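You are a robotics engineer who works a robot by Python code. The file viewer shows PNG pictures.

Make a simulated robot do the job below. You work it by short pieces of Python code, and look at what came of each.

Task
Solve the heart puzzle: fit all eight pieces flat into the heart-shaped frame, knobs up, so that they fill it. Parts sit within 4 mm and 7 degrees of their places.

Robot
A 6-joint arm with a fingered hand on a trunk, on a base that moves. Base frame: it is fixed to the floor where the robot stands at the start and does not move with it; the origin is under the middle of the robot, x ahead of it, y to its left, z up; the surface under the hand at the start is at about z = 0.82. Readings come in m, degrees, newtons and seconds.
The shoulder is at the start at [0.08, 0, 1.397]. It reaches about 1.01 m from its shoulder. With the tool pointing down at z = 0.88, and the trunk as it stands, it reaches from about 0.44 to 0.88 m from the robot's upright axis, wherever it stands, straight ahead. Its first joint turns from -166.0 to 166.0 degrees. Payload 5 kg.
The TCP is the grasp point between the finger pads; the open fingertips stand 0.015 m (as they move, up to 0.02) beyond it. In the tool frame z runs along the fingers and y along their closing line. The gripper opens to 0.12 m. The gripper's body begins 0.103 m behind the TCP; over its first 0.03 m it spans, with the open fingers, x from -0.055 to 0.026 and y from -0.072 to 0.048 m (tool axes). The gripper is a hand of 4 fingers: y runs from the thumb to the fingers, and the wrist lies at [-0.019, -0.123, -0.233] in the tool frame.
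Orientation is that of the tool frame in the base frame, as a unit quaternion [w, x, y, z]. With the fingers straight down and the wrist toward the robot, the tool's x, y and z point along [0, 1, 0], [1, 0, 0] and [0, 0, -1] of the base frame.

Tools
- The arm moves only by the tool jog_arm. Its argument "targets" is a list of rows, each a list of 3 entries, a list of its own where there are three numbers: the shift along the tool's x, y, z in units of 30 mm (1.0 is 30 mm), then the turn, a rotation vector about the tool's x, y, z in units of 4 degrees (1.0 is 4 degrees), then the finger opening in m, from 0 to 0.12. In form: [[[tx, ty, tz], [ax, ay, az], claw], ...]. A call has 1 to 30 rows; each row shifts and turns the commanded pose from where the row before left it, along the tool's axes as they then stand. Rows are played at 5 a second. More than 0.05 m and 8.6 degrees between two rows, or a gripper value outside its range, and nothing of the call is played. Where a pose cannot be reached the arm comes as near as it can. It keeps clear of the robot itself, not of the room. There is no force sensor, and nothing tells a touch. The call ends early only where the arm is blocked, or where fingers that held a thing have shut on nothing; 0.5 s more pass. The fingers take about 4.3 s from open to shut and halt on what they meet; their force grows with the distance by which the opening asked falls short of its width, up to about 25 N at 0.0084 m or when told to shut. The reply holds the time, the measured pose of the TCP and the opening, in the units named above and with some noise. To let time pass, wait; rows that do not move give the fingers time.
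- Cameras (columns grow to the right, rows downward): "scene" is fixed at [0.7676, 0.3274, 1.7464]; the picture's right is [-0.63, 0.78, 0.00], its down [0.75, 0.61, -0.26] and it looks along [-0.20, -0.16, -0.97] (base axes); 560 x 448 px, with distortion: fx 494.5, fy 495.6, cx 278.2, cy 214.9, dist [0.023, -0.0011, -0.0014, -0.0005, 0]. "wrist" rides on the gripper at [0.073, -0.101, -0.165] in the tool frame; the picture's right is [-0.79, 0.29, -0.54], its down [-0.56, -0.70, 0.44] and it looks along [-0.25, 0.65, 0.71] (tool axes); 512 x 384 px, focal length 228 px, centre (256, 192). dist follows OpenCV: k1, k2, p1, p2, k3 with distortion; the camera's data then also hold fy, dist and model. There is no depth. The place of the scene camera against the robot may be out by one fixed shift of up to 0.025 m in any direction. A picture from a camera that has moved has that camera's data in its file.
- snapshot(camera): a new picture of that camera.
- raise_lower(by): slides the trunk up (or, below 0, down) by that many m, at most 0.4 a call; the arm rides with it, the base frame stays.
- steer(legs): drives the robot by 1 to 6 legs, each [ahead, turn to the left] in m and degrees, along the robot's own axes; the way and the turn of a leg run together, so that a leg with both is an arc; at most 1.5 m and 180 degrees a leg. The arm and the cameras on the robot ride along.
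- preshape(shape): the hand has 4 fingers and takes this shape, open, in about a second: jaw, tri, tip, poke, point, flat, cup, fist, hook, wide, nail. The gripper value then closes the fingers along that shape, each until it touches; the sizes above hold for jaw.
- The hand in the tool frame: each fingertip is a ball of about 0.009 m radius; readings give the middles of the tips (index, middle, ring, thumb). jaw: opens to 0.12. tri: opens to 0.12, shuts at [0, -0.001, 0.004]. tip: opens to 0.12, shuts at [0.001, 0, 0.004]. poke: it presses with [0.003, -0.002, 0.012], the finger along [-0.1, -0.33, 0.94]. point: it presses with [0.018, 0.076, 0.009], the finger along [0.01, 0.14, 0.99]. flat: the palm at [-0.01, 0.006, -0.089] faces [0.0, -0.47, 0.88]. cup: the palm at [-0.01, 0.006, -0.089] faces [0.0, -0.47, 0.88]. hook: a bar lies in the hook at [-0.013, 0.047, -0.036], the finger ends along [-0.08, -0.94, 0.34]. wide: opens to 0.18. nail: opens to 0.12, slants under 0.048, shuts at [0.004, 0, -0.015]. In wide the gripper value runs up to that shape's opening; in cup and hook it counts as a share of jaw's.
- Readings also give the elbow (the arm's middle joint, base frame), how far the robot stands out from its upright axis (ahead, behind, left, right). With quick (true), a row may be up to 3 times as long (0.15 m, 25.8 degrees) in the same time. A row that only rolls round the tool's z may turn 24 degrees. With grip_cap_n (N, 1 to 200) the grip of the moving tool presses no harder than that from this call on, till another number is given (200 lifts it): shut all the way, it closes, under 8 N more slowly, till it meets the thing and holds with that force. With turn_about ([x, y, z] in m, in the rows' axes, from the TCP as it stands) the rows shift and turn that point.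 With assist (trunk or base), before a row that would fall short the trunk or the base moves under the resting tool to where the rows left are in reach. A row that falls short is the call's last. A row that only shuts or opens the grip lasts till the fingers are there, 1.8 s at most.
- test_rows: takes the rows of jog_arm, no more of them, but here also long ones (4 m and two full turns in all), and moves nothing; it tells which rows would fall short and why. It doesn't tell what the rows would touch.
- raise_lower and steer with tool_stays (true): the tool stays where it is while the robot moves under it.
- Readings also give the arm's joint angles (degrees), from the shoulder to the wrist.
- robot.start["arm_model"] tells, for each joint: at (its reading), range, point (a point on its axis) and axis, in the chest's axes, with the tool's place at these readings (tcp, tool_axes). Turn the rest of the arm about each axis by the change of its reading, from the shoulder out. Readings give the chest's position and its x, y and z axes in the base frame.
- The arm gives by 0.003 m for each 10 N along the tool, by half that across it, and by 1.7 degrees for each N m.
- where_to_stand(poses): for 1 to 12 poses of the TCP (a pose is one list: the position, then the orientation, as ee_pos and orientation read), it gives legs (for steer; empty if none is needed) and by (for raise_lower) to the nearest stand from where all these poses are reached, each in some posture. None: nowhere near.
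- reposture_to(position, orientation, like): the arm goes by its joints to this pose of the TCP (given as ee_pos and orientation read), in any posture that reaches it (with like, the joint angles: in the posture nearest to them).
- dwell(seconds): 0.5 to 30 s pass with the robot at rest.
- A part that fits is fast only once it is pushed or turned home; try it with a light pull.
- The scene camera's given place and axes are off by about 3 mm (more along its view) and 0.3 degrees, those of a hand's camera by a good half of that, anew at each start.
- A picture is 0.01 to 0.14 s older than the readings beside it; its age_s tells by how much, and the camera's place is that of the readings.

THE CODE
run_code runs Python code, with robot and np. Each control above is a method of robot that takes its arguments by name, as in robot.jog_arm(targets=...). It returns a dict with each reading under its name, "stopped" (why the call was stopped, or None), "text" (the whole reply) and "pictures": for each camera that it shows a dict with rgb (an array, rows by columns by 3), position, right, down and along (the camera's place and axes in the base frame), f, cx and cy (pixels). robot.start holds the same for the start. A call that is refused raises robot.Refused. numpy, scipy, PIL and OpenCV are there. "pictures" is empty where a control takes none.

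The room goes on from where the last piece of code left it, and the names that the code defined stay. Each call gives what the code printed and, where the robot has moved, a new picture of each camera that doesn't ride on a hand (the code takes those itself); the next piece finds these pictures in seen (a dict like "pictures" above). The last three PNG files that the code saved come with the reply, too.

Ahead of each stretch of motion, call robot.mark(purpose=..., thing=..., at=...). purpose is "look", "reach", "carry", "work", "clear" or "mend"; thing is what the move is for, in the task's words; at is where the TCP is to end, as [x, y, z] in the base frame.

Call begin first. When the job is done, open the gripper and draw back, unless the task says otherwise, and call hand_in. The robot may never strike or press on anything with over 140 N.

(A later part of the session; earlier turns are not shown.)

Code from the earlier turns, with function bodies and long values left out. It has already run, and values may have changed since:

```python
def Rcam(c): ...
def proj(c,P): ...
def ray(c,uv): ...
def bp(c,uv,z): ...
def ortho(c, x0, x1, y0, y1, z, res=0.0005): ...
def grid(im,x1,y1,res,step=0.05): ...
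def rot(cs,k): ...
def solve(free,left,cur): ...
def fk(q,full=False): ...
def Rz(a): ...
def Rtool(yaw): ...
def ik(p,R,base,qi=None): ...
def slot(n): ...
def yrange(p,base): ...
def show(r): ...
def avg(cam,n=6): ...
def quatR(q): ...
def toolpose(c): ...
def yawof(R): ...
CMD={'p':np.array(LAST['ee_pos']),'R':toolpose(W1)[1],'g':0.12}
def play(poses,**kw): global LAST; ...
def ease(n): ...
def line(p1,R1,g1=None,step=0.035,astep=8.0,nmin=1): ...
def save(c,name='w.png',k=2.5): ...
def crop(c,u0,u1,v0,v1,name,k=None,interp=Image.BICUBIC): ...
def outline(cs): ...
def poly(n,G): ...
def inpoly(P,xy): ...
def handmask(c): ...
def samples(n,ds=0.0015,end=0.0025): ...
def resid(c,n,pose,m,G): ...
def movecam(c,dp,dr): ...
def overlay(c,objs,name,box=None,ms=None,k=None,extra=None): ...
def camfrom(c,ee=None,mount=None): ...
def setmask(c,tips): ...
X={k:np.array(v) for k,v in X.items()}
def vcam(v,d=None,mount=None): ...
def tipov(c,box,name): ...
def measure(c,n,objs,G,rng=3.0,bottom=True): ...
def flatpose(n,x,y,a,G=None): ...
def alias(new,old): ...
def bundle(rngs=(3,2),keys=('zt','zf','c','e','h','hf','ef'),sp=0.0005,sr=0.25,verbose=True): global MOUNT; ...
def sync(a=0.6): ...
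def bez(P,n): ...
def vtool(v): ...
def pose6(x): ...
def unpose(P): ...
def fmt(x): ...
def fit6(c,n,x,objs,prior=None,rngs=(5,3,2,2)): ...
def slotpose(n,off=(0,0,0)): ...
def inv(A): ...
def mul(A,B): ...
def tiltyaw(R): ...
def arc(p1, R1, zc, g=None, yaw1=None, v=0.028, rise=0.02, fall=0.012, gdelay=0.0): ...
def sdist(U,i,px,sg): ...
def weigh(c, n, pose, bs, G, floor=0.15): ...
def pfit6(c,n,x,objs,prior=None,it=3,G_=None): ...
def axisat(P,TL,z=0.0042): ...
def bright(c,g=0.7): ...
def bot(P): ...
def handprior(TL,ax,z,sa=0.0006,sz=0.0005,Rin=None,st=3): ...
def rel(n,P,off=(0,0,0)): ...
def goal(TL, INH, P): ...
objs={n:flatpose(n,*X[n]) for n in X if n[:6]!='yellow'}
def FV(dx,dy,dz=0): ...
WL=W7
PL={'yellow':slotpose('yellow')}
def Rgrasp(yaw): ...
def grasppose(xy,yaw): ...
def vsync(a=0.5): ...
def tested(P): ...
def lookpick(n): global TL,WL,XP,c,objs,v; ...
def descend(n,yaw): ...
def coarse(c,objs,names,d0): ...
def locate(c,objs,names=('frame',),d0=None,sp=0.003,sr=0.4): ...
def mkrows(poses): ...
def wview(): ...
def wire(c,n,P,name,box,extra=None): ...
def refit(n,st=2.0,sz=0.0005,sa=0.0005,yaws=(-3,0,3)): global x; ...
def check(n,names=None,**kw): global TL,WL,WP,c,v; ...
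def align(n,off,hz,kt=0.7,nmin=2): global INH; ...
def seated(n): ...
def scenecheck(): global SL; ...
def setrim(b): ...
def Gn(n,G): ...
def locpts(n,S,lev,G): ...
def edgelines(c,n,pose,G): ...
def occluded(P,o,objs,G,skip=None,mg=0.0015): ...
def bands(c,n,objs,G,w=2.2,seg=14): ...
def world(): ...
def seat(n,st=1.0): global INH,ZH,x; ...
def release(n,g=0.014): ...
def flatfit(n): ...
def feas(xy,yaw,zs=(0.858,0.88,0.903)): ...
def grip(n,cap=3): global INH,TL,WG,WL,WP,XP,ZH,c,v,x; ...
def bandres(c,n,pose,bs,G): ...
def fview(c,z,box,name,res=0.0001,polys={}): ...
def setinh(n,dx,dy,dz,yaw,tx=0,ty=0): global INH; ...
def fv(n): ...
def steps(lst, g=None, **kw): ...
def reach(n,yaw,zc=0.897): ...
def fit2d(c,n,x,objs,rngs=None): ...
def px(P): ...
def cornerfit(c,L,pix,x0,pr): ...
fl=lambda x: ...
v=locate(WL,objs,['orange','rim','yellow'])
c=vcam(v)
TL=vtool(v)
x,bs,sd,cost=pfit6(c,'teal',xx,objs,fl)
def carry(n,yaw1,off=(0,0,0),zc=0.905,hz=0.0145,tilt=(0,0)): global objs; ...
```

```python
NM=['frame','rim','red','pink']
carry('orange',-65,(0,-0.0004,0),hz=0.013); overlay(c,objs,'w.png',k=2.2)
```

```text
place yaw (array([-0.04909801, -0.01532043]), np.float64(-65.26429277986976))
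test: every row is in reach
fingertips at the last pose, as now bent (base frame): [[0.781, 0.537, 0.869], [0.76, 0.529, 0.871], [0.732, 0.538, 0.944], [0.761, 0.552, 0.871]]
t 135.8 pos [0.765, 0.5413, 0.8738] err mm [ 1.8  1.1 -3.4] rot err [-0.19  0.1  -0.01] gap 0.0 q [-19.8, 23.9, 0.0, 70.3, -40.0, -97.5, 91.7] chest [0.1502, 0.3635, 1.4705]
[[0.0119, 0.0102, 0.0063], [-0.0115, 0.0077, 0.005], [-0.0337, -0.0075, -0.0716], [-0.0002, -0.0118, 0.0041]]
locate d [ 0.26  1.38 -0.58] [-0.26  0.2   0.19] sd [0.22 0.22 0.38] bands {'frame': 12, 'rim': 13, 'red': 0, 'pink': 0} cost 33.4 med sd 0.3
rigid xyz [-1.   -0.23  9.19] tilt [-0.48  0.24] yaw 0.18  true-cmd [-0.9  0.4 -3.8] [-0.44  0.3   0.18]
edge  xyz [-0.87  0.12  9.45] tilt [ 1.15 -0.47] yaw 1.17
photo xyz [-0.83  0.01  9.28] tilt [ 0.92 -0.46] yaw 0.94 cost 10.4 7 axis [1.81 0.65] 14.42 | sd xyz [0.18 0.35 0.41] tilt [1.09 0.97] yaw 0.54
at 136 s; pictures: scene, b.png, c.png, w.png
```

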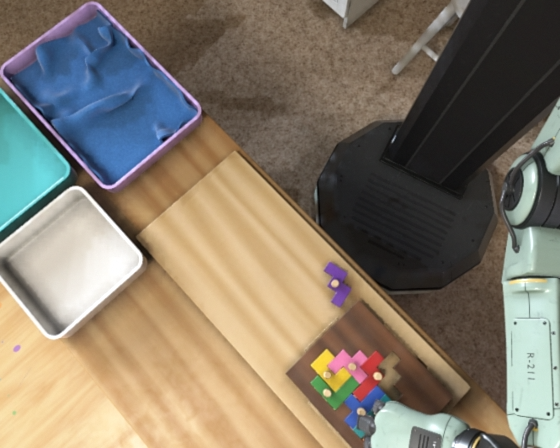

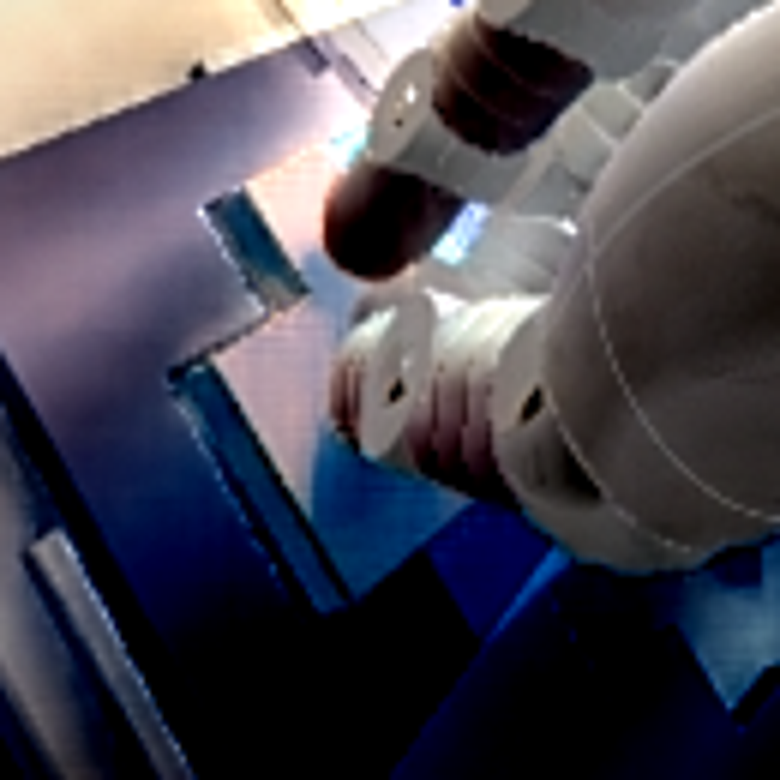

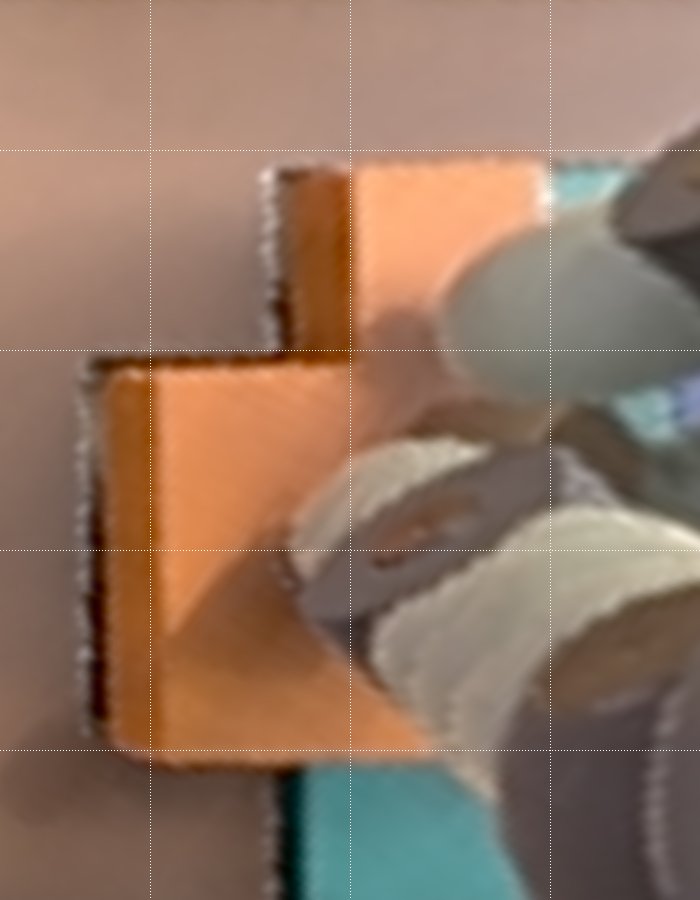

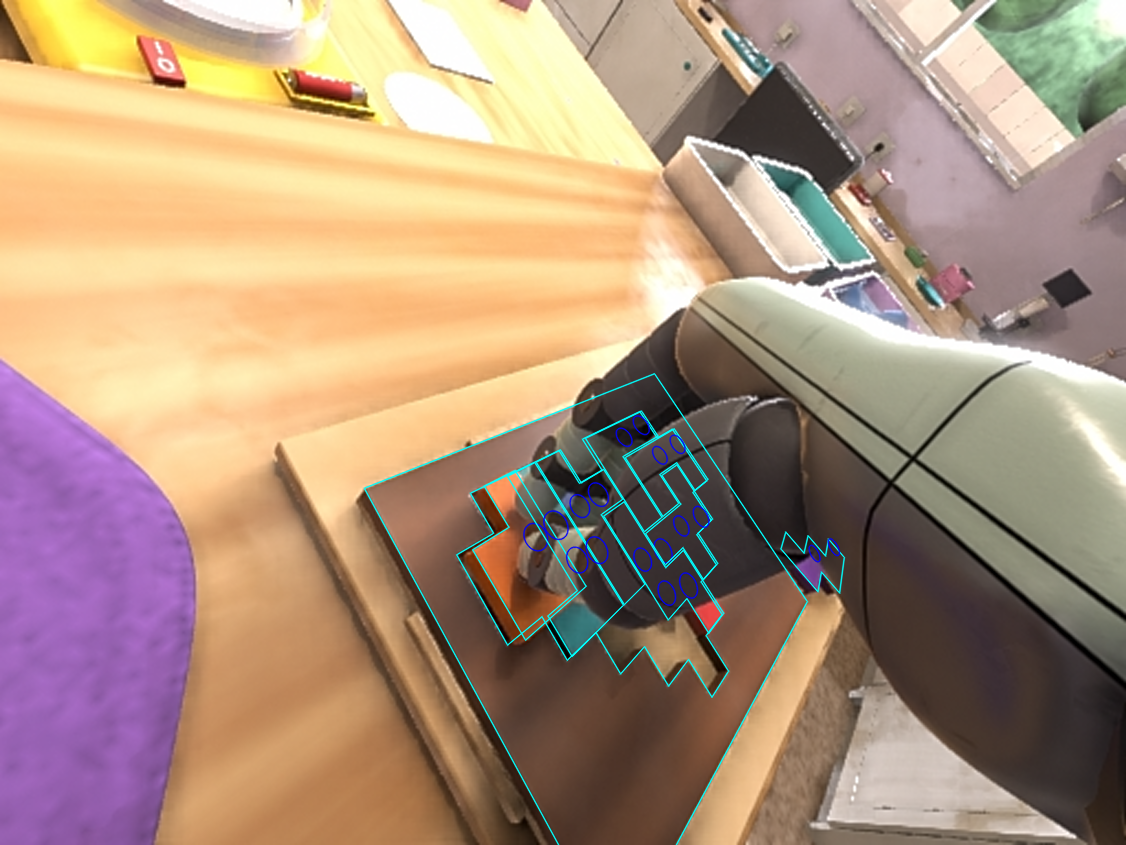

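```python
INH=mul(inv(TL),pose6(x))
r=steps([(0.85,-0.45,0,-0.85),(0.85,-0.45,-1.4,-0.85)]); print(r['fingertips']); check('orange',NM,st=1.0); fv('orange')
```

```text
t 136.3 pos [0.7674, 0.541, 0.8747] err mm [ 3.4  1.4 -1.1] rot err [-0.16 -0.02  0.38] gap 0.0 q [-19.7, 24.3, 0.0, 69.6, -40.0, -97.6, 92.2] chest [0.1502, 0.3635, 1.4704]
[[0.0119, 0.0102, 0.0063], [-0.0115, 0.0077, 0.005], [-0.0337, -0.0075, -0.0716], [-0.0002, -0.0118, 0.0041]]
locate d [-0.77  1.65 -1.43] [-0.29  0.25  0.17] sd [0.22 0.23 0.4 ] bands {'frame': 11, 'rim': 13, 'red': 0, 'pink': 0} cost 31.9 med sd 0.27
rigid xyz [0.52 0.19 9.42] tilt [ 1.03 -0.55] yaw 0.57  true-cmd [-0.32  0.89 -2.35] [-0.45  0.23  0.55]
edge  xyz [0.48 0.35 9.67] tilt [ 1.19 -0.73] yaw 0.86
photo xyz [0.52 0.31 9.47] tilt [ 1.27 -0.72] yaw 0.65 cost 10.2 7 axis [1.82 0.52] 14.28 | sd xyz [0.18 0.31 0.4 ] tilt [0.79 0.74] yaw 0.50
at 136 s; pictures: scene, a.png, b.png, c.png
```

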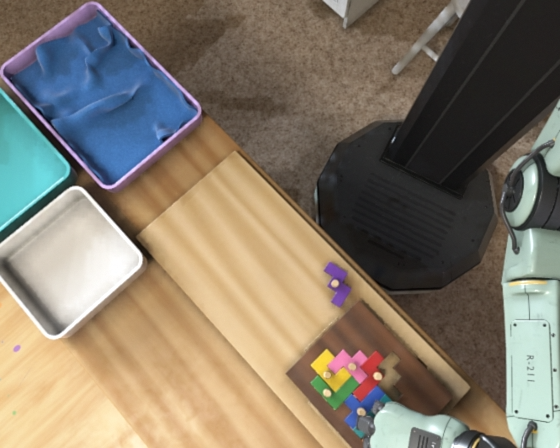

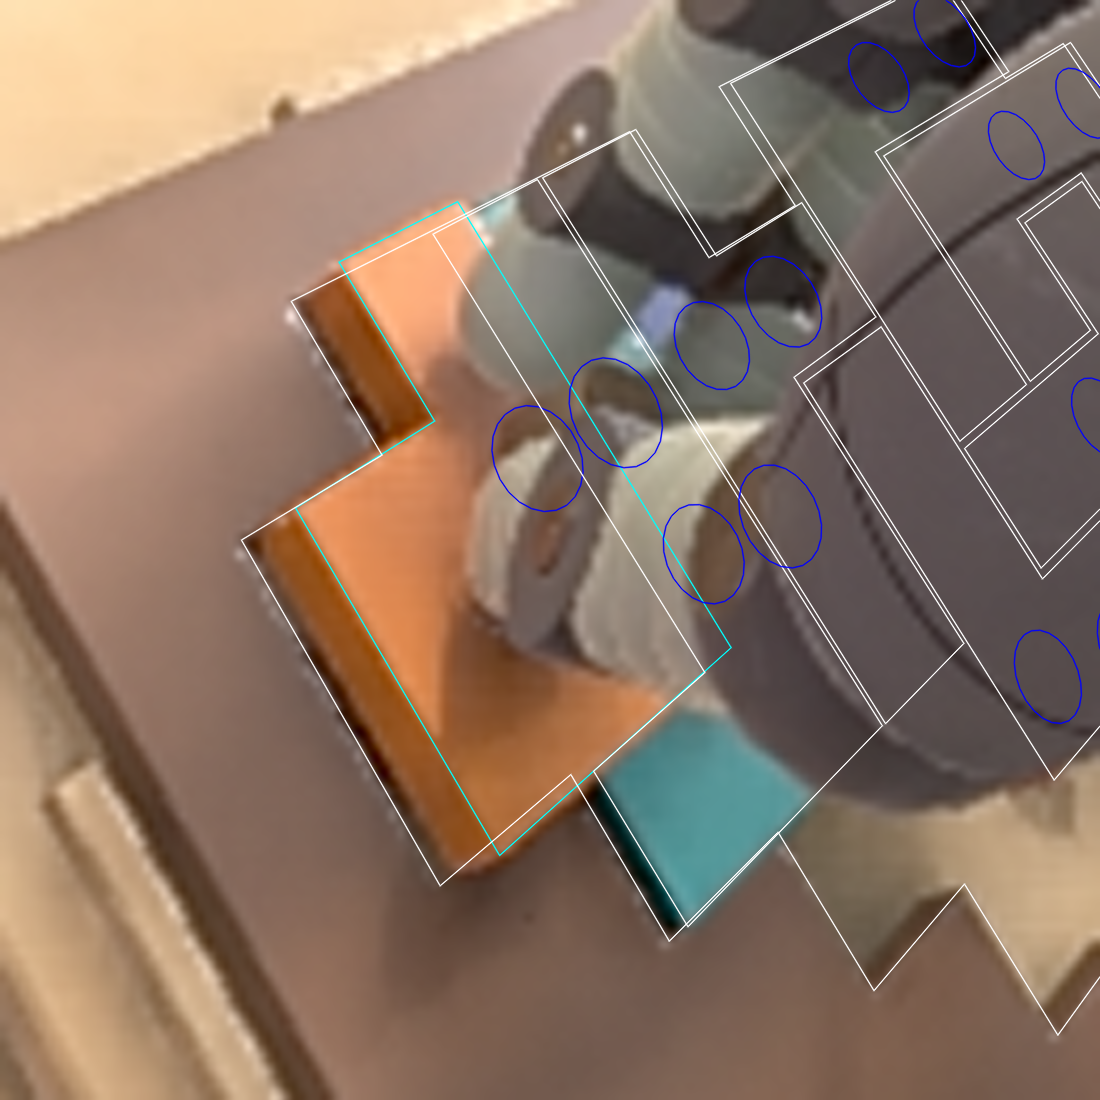

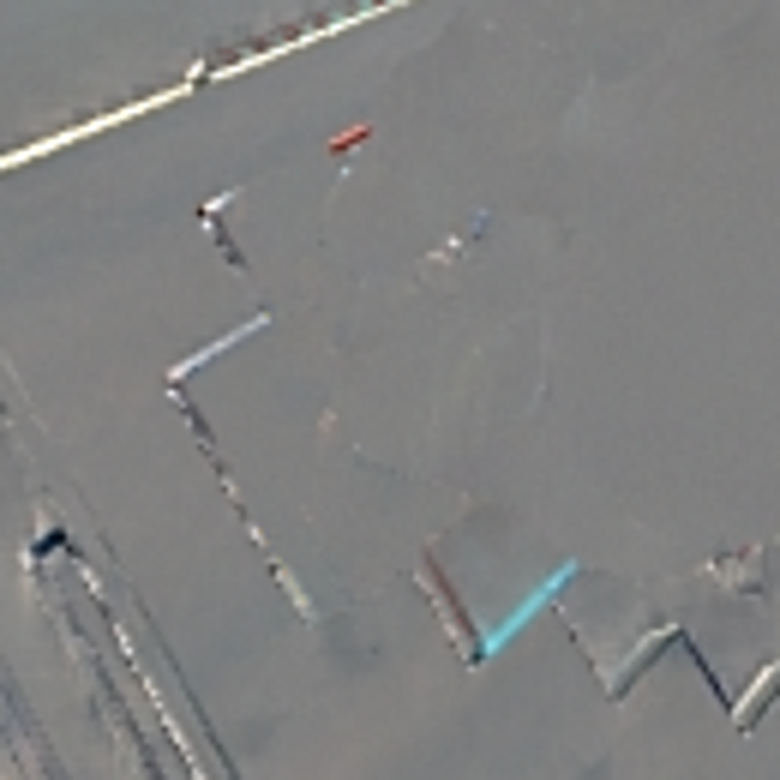

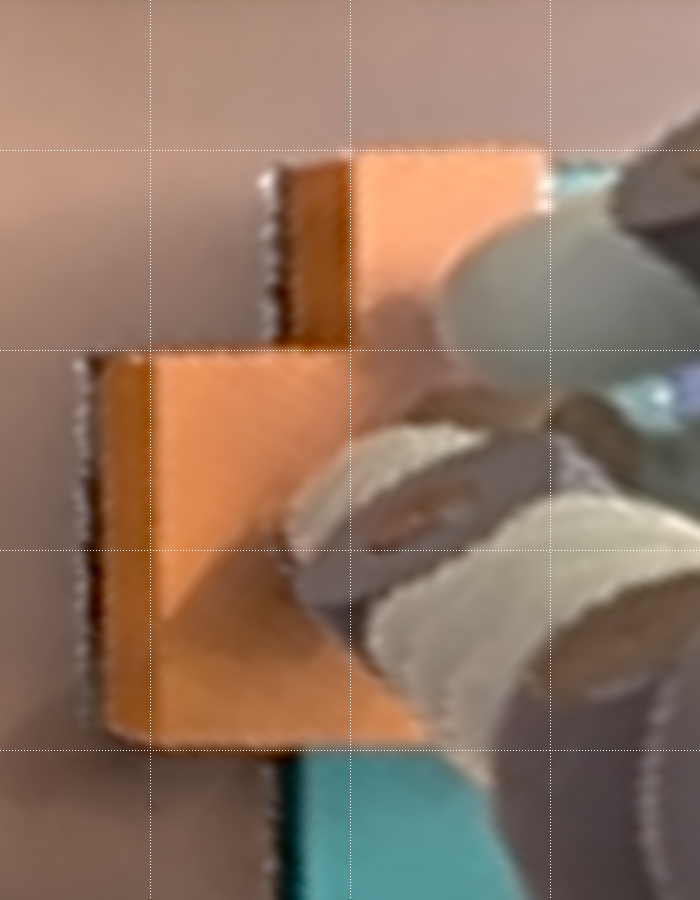

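```python
r=steps([(-0.5,-0.75,-0.5,-0.6),(-0.5,-0.75,-2,-0.6),(-0.5,-0.75,-4.2,-0.6)]); print(r['fingertips']); check('orange',NM,st=1.5); fv('orange')
```

```text
t 137.2 pos [0.7661, 0.5404, 0.8693] err mm [ 2.7  1.4 -2.3] rot err [-0.08  0.21  0.14] gap 0.0 q [-19.6, 24.5, 0.0, 68.6, -39.9, -97.5, 93.3] chest [0.1499, 0.3632, 1.4705]
[[0.0119, 0.0102, 0.0063], [-0.0115, 0.0077, 0.005], [-0.0337, -0.0075, -0.0716], [-0.0002, -0.0118, 0.0041]]
locate d [-0.26  1.09 -0.27] [-0.28  0.02  0.17] sd [0.2  0.22 0.39] bands {'frame': 11, 'rim': 13, 'red': 0, 'pink': 0} cost 30.6 med sd 0.27
rigid xyz [-0.17 -1.06  5.18] tilt [ 1.1  -0.56] yaw -0.27  true-cmd [-0.58  0.41 -2.39] [-0.37  0.23  0.31]
edge  xyz [-0.42 -0.74  5.3 ] tilt [ 1.97 -0.06] yaw -0.21
photo xyz [-0.28 -1.09  5.21] tilt [1.   0.51] yaw -0.34 cost 10.8 7 axis [1.87 0.66] 14.3 | sd xyz [0.18 0.36 0.4 ] tilt [1.08 0.94] yaw 0.55
at 137 s; pictures: scene, a.png, b.png, c.png
```

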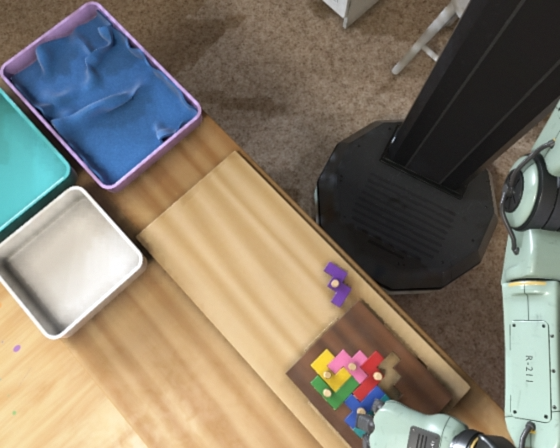

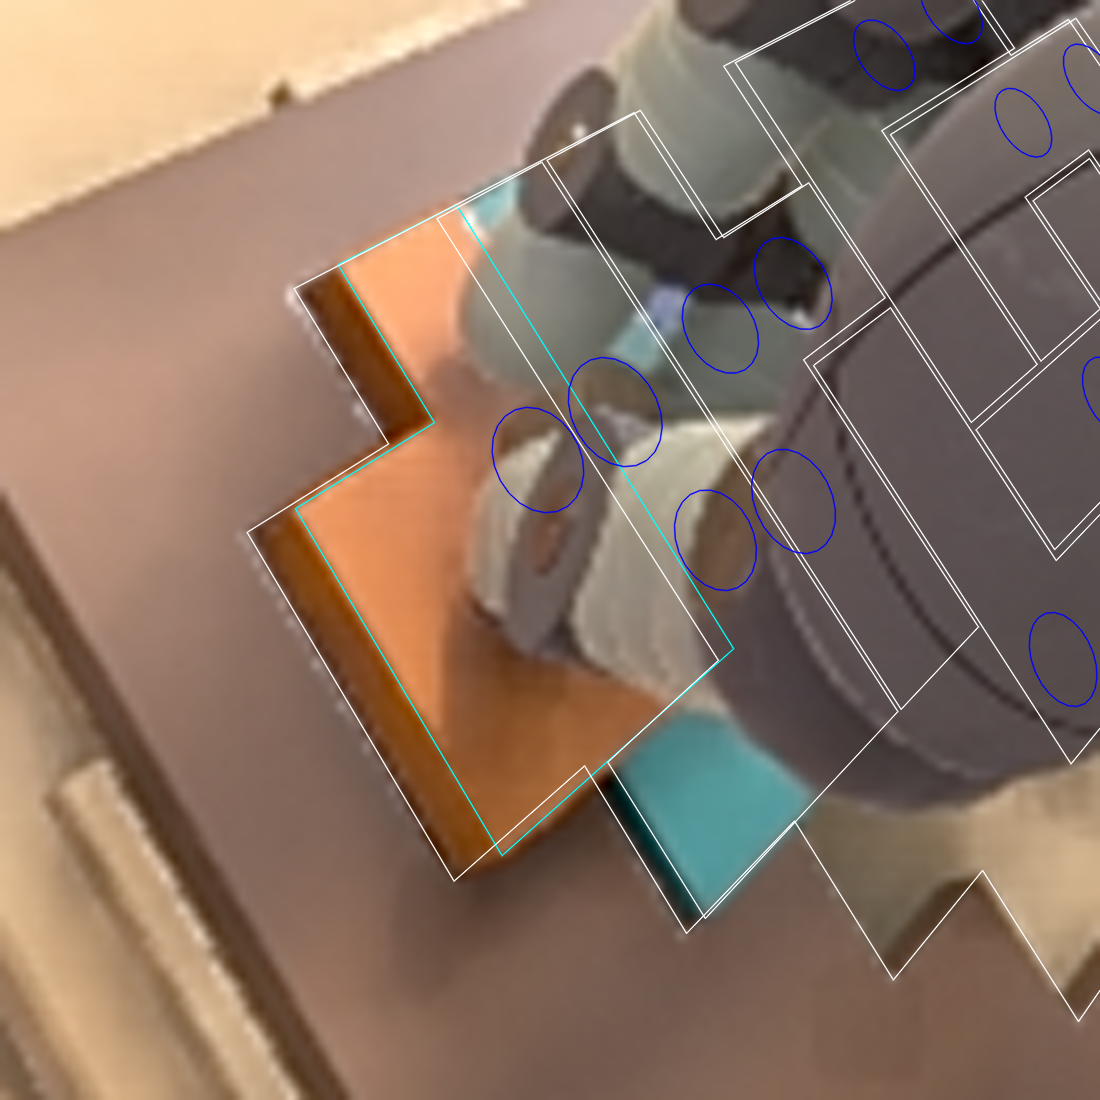

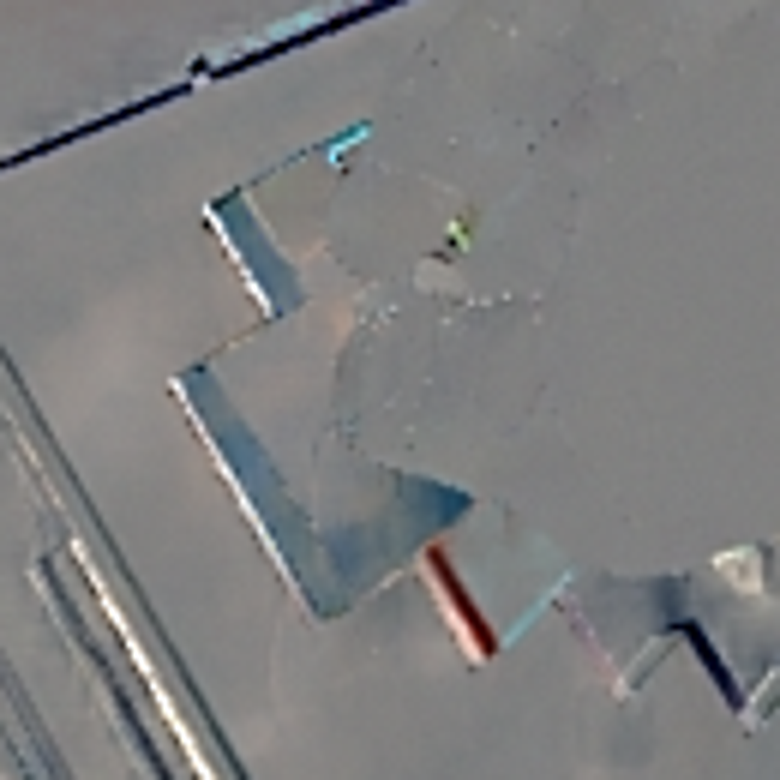

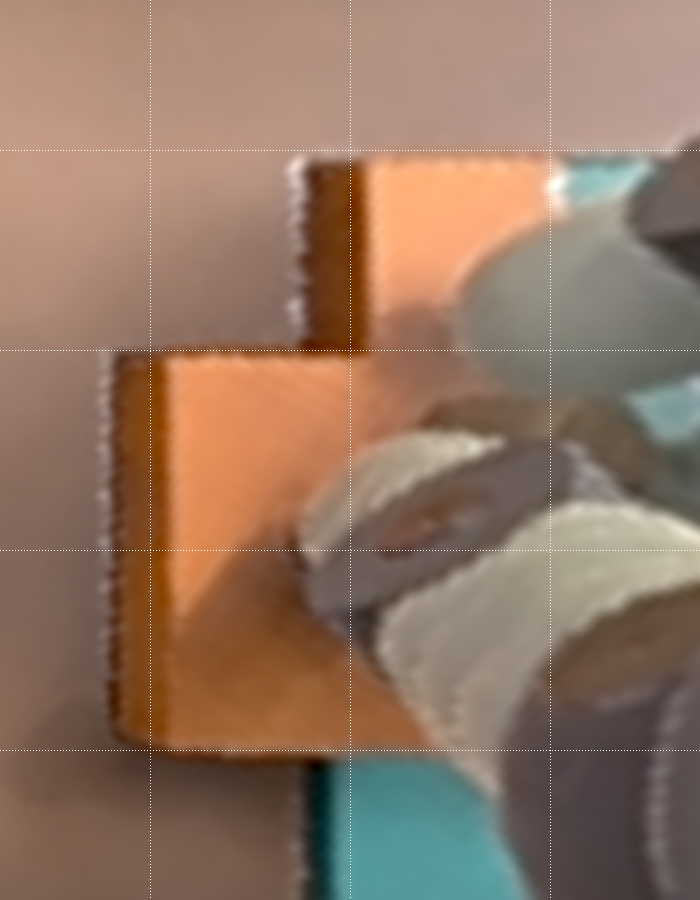

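```python
INH=mul(inv(TL),pose6(x))
r=steps([(0.3,0.4,-1.5,0.2),(0.3,0.6,-3.6,0.2),(0.3,0.6,-5.0,0.2)]); print(r['fingertips']); check('orange',NM,st=2)
if seated('orange'): INH=mul(inv(TL),pose6(x)); release('orange')
fv('orange')
```

```text
t 138.2 pos [0.766, 0.5406, 0.8641] err mm [ 2.3  1.1 -2.5] rot err [-0.08  0.21 -0.06] gap 0.0 q [-19.7, 24.6, 0.0, 67.5, -39.8, -96.8, 94.0] chest [0.1499, 0.3633, 1.4704]
[[0.0119, 0.0102, 0.0063], [-0.0113, 0.0083, 0.0056], [-0.0337, -0.0075, -0.0716], [-0.0002, -0.0118, 0.0041]]
locate d [-0.04  1.33 -0.44] [-0.3   0.13  0.14] sd [0.18 0.21 0.37] bands {'frame': 11, 'rim': 13, 'red': 0, 'pink': 0} cost 29.8 med sd 0.24
rigid xyz [-0.31 -0.48 -0.12] tilt [1.45 0.33] yaw -0.31  true-cmd [-0.83  0.3  -2.76] [-0.39  0.34  0.08]
edge  xyz [-0.46 -0.53  0.01] tilt [0.99 0.24] yaw -0.74
photo xyz [-0.34 -0.54  0.  ] tilt [1.15 0.27] yaw -0.71 cost 10.2 7 axis [1.77 0.51] 14.12 | sd xyz [0.19 0.44 0.4 ] tilt [1.34 1.17] yaw 0.64
t 139.7 pos [0.766, 0.5408, 0.864] err mm [ 2.3  1.3 -2.6] rot err [-0.08  0.21 -0.06] gap 0.0138 q [-19.7, 24.6, 0.0, 67.5, -39.8, -96.8, 94.0] chest [0.1499, 0.3633, 1.4705]
locate d [-0.09  1.32 -0.29] [-0.41  0.03  0.16] sd [0.18 0.22 0.38] bands {'frame': 11, 'rim': 13, 'red': 0, 'pink': 0} cost 30.3 med sd 0.26
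rigid xyz [-0.45 -0.38  0.06] tilt [0.98 0.15] yaw -0.70  true-cmd [-0.88  0.48 -2.71] [-0.49  0.24  0.09]
edge  xyz [-0.27  0.1  -0.33] tilt [ 0.5  -0.22] yaw -0.01
photo xyz [-0.19  0.11 -0.24] tilt [ 0.69 -0.23] yaw 0.02 cost 11.7 7 axis [2.17 0.1 ] 14.39 | sd xyz [0.21 0.58 0.68] tilt [1.56 1.32] yaw 0.72
at 140 s; pictures: scene, a.png, b.png, c.png
```

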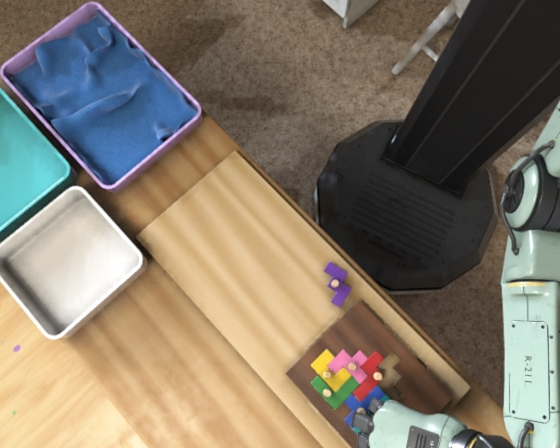

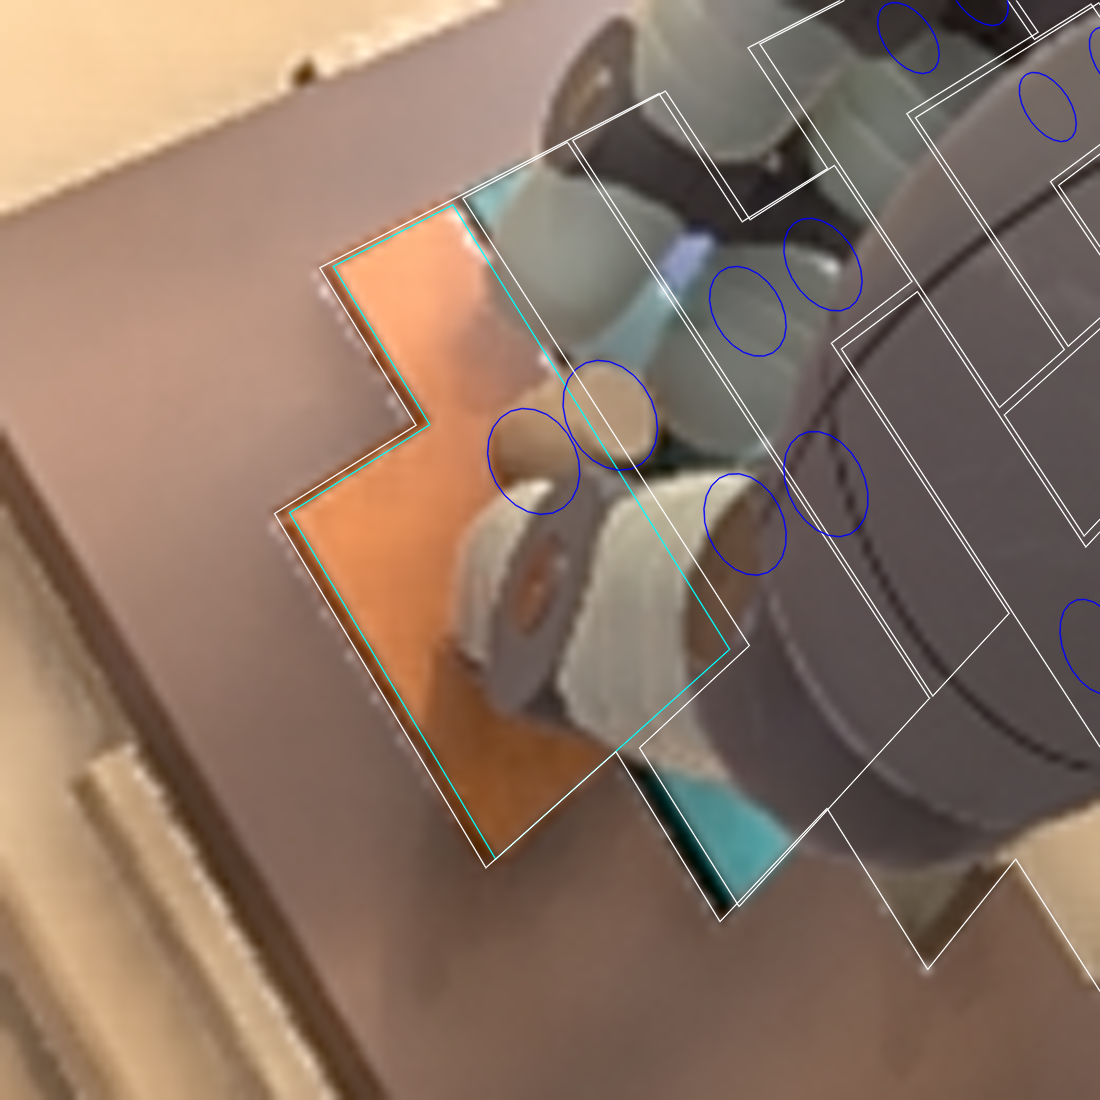

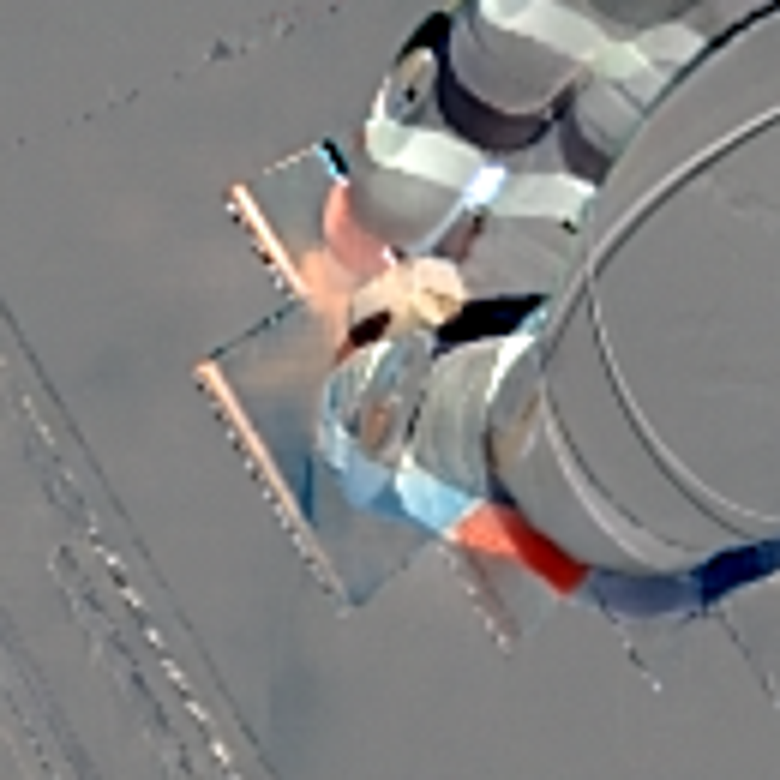

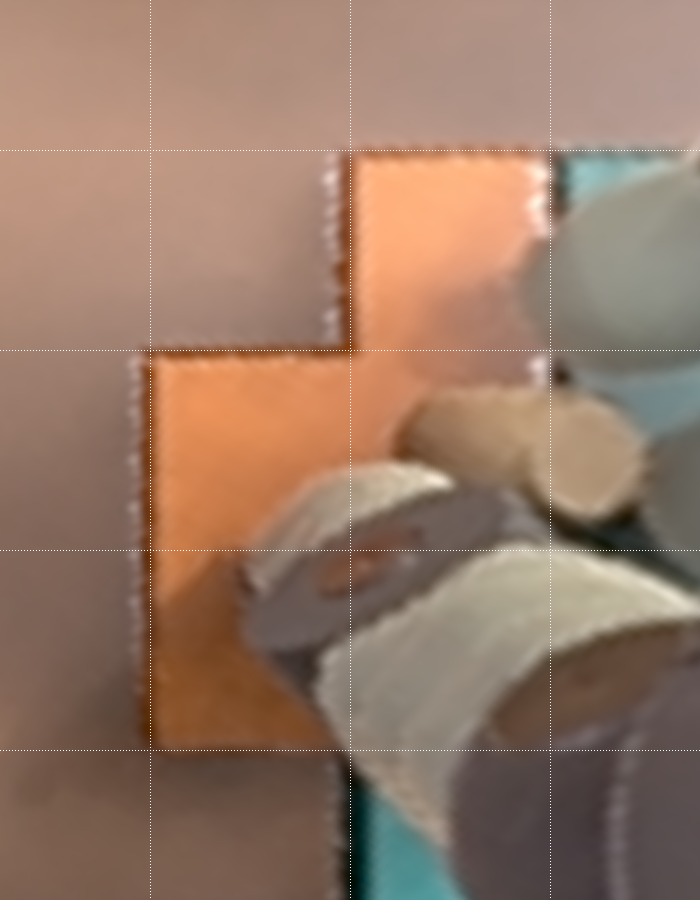

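```python
PL['orange']=slotpose('orange'); vsync(0.7)
reach('purple',-86); scenecheck()
```

```text
test: every row is in reach
fingertips at the last pose, as now bent (base frame): [[0.635, 0.324, 0.876], [0.613, 0.323, 0.877], [0.589, 0.348, 0.946], [0.622, 0.356, 0.875]]
t 143.0 pos [0.6241, 0.3384, 0.8794] err mm [ 5.6 -0.9 -1.9] rot err [0.35 0.24 0.12] gap 0.0224 q [-3.1, 0.1, 0.0, 103.5, -41.0, -107.0, 88.7] chest [0.1501, 0.3633, 1.4705]
numpy/_core/fromnumeric.py:3860: RuntimeWarning: Mean of empty slice.
  return _methods._mean(a, axis=axis, dtype=dtype,
numpy/_core/_methods.py:144: RuntimeWarning: invalid value encountered in scalar divide
  ret = ret.dtype.type(ret / rcount)
locate d [0. 0. 0.] [0. 0. 0.] sd [3.  3.  1.5] bands {'frame': 0, 'rim': 0} cost 0.0 med sd nan
purple seen at [0.6194 0.337  5.6418] model [0.6197 0.3383 5.8882] 103 0.54 true-cmd [ 1.7  -2.71 -1.82]
knob axis in tool [-0.77 -0.67] 34.07
at 143 s; pictures: scene, w.png, a.png, s.png
```

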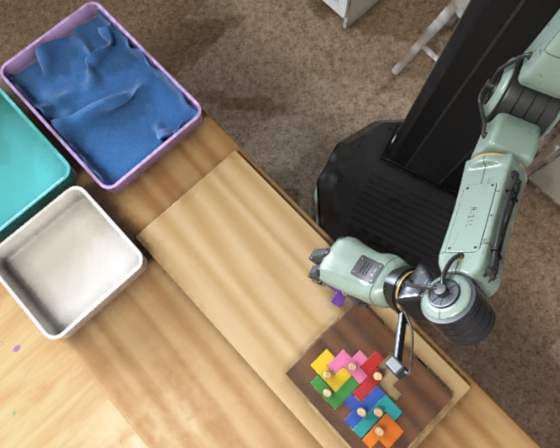

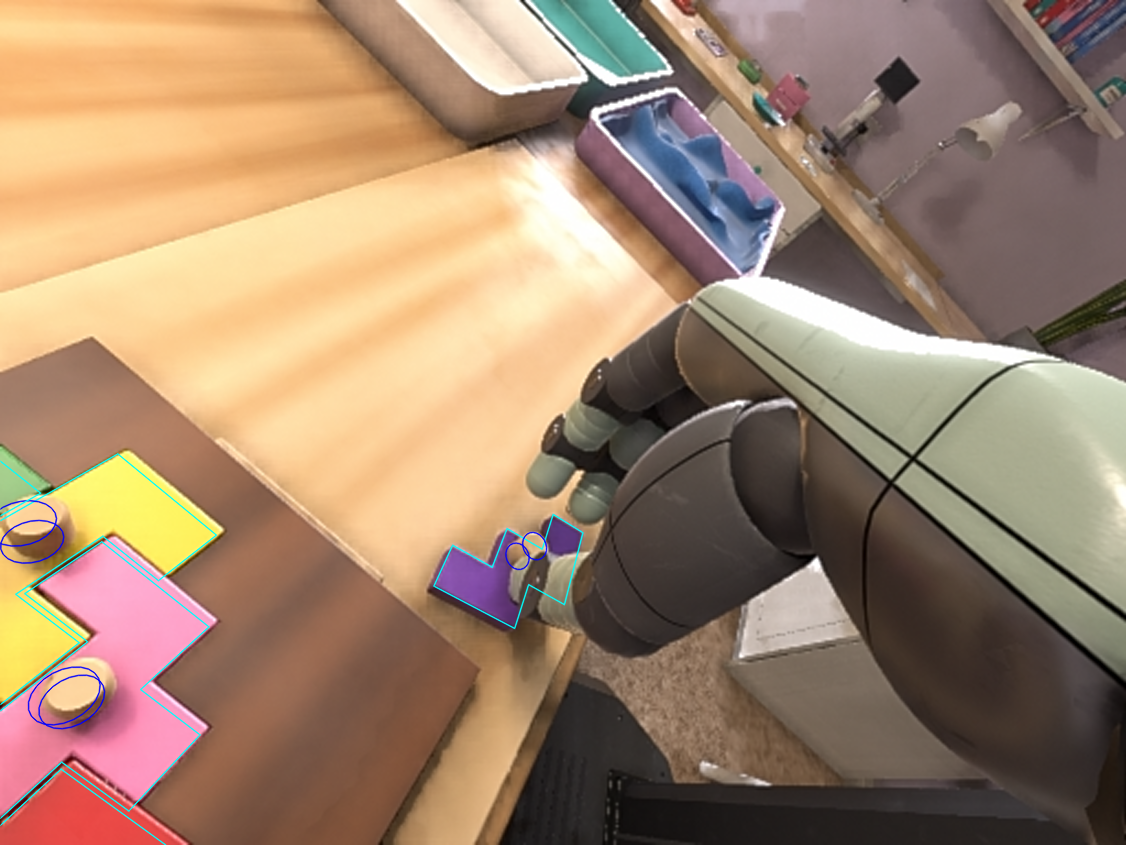

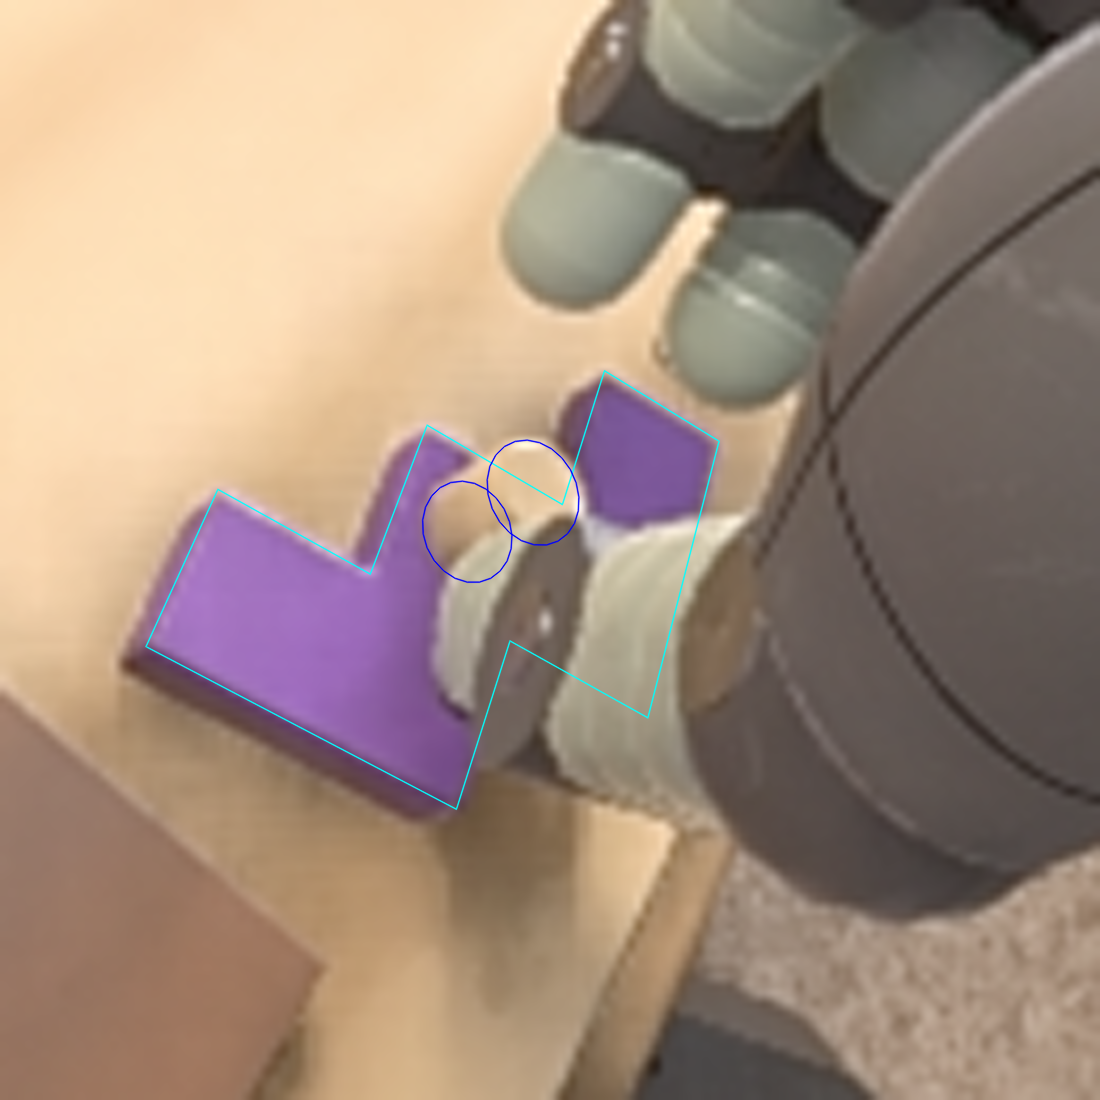

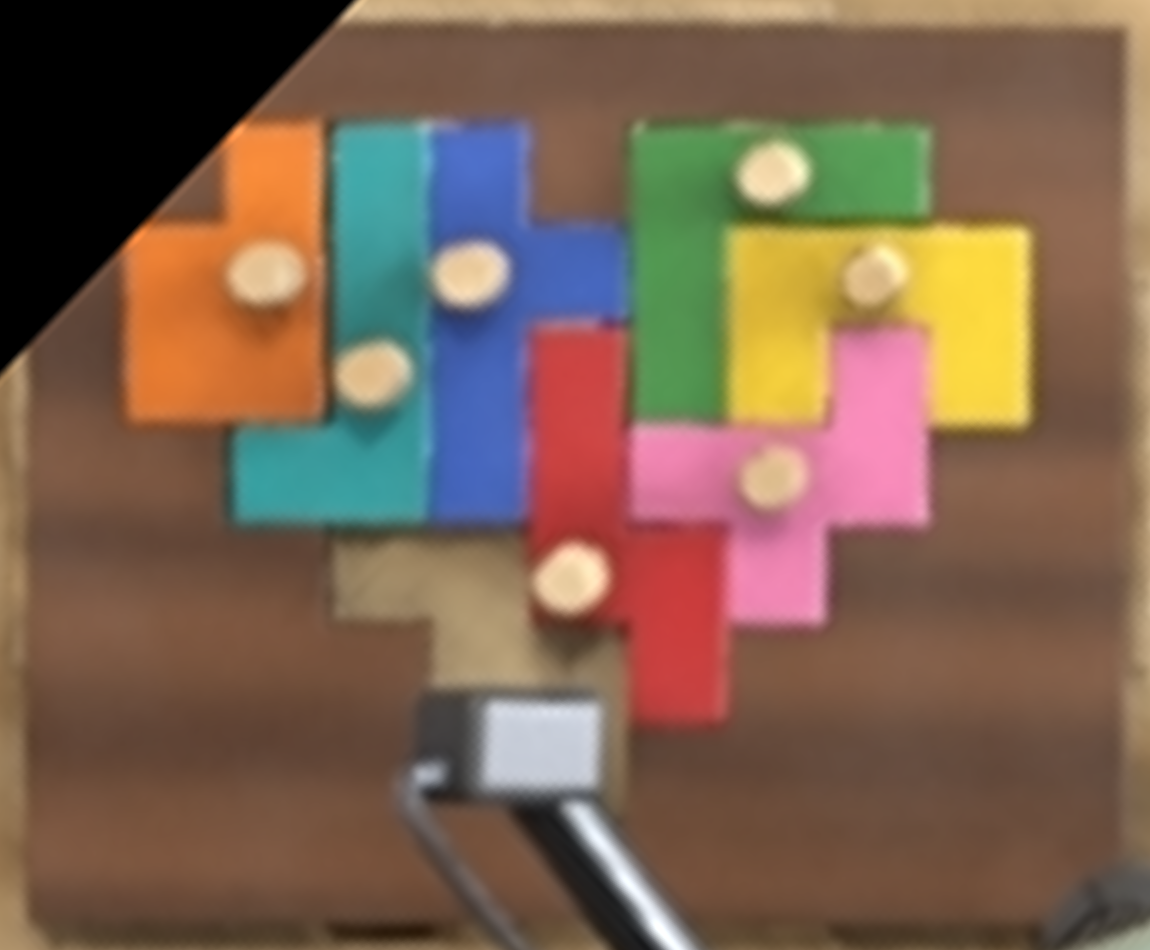

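```python
LM=['frame','rim','yellow','pink','red','green']
def lookpick(n):
    global v,c,TL,WL,objs,XP
    WL=wview(); objs=world(); v=locate(WL,objs,LM,sp=0.0007); c=vcam(v); TL=vtool(v)
    XP,m,e=fit2d(c,n,X[n],objs,(4,3,2)); print(n,'seen at',XP.round(4),'model',X[n].round(4),len(m),round(e,2),'true-cmd',((TL[0]-CMD['p'])*1e3).round(2))
    objs[n]=flatpose(n,*XP); a,z=axisat(objs[n],TL); print('knob axis in tool',(a[:2]*1e3).round(2),round(z*1e3,2))
    overlay(c,objs,'w.png',k=2.2); overlay(bright(c),{n:objs[n]},'a.png',(180,310,190,320))
print(list(world().keys()))
lookpick('purple')
```

```text
['purple', 'frame', 'rim', 'yellow', 'green', 'pink', 'blue', 'red', 'teal', 'orange']
locate d [ 1.07  2.21 -0.26] [-0.25 -0.12  0.31] sd [0.18 0.21 0.74] bands {'frame': 0, 'rim': 0, 'yellow': 18, 'pink': 24, 'red': 7, 'green': 2} cost 53.0 med sd 0.2
purple seen at [0.6206 0.3393 5.848 ] model [0.6197 0.3383 5.8882] 103 0.56 true-cmd [ 2.77 -0.5  -2.08]
knob axis in tool [-0.64 -0.69] 33.8
at 143 s; pictures: w.png, a.png
```

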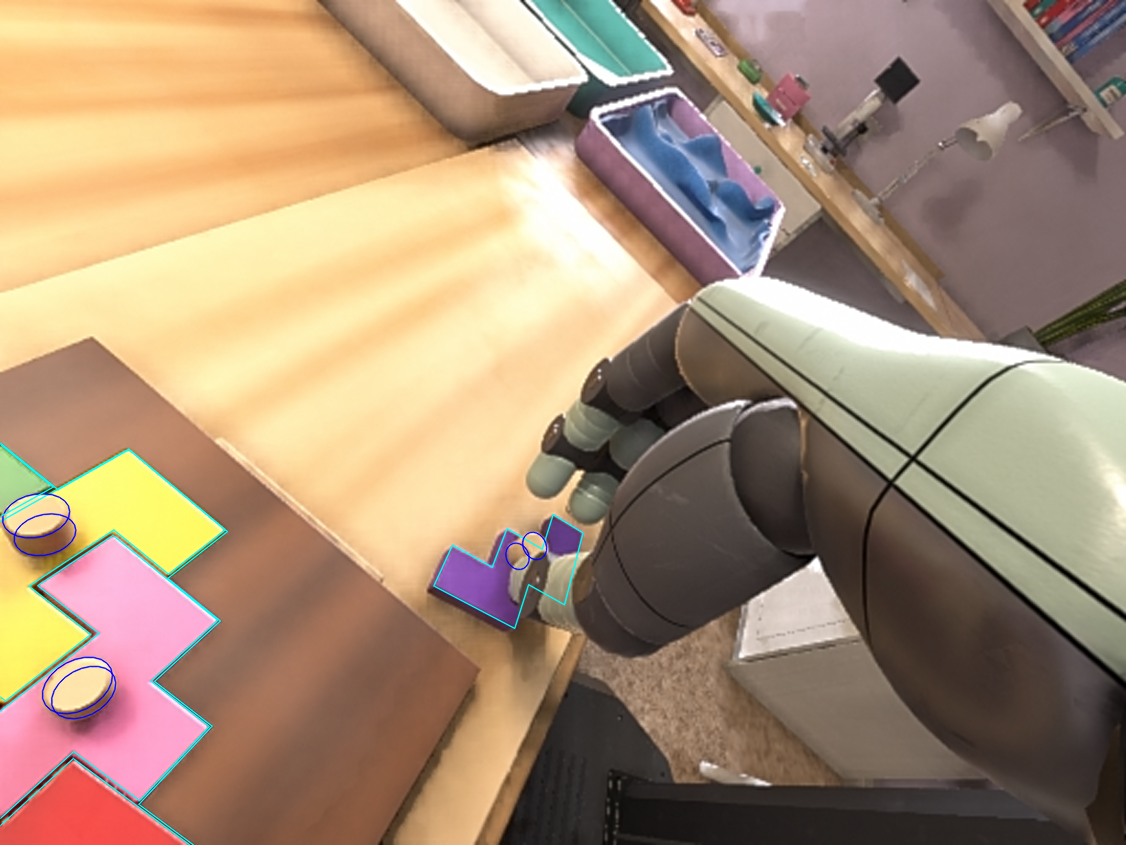

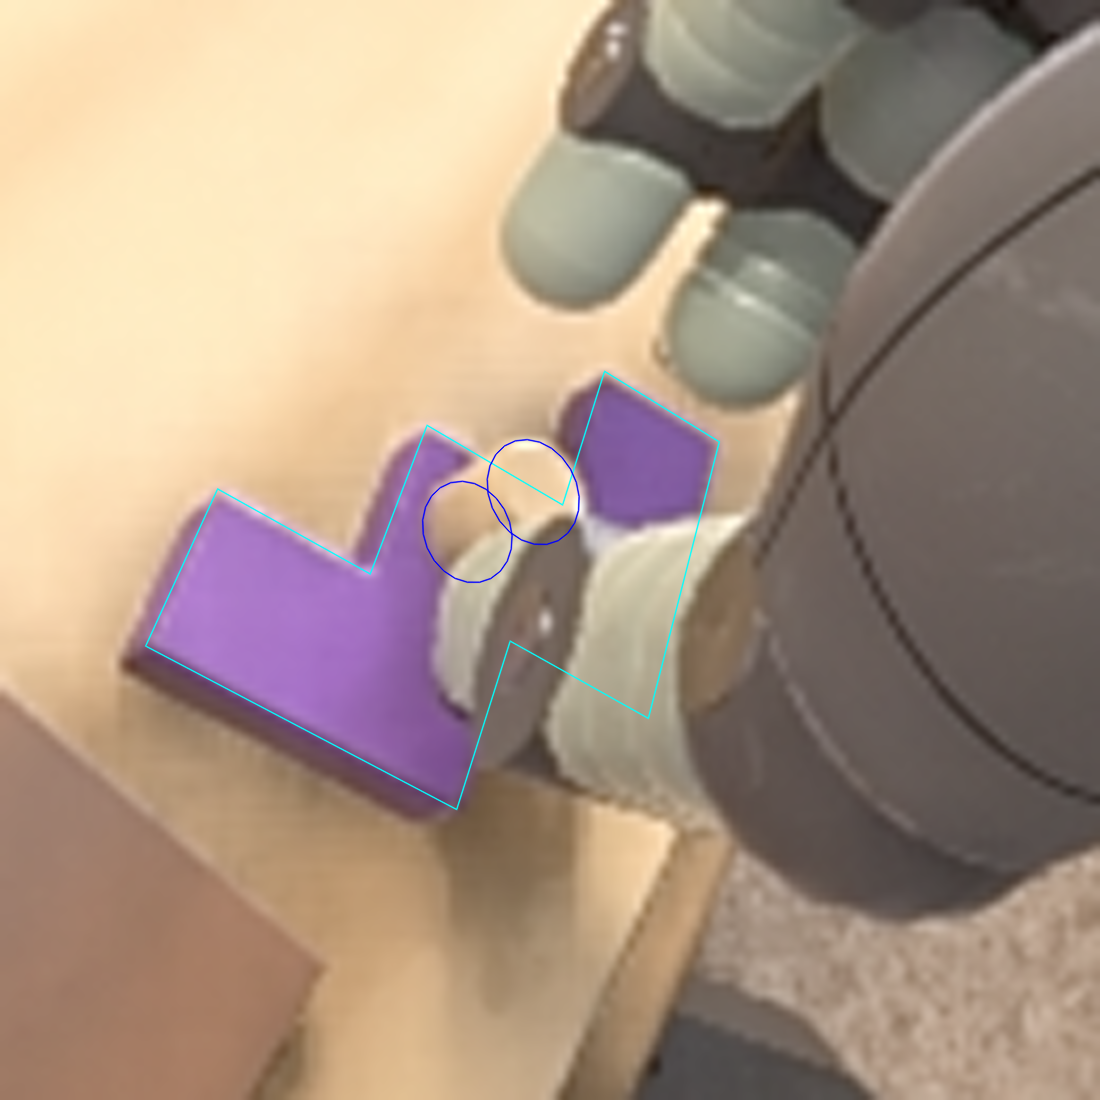

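```python
descend('purple',-86)
```

```text
t 144.0 pos [0.6211, 0.3415, 0.8591] err mm [ 4.5  0.7 -1.3] rot err [0.35 0.24 0.12] gap 0.0188 q [-3.5, -0.4, 0.0, 100.6, -40.4, -104.7, 91.2] chest [0.1499, 0.3633, 1.4705]
locate d [ 1.75  0.55 -0.2 ] [-0.18 -0.12  0.35] sd [0.11 0.12 0.67] bands {'frame': 0, 'rim': 0, 'yellow': 18, 'pink': 26, 'red': 8, 'green': 1} cost 51.5 med sd 0.2
purple seen at [0.6206 0.3391 5.9852] model [0.6197 0.3383 5.8882] 89 0.45 true-cmd [ 2.3  -0.53 -1.39]
knob axis in tool [1.53 1.1 ] 13.68
at 144 s; pictures: scene, w.png, a.png
```

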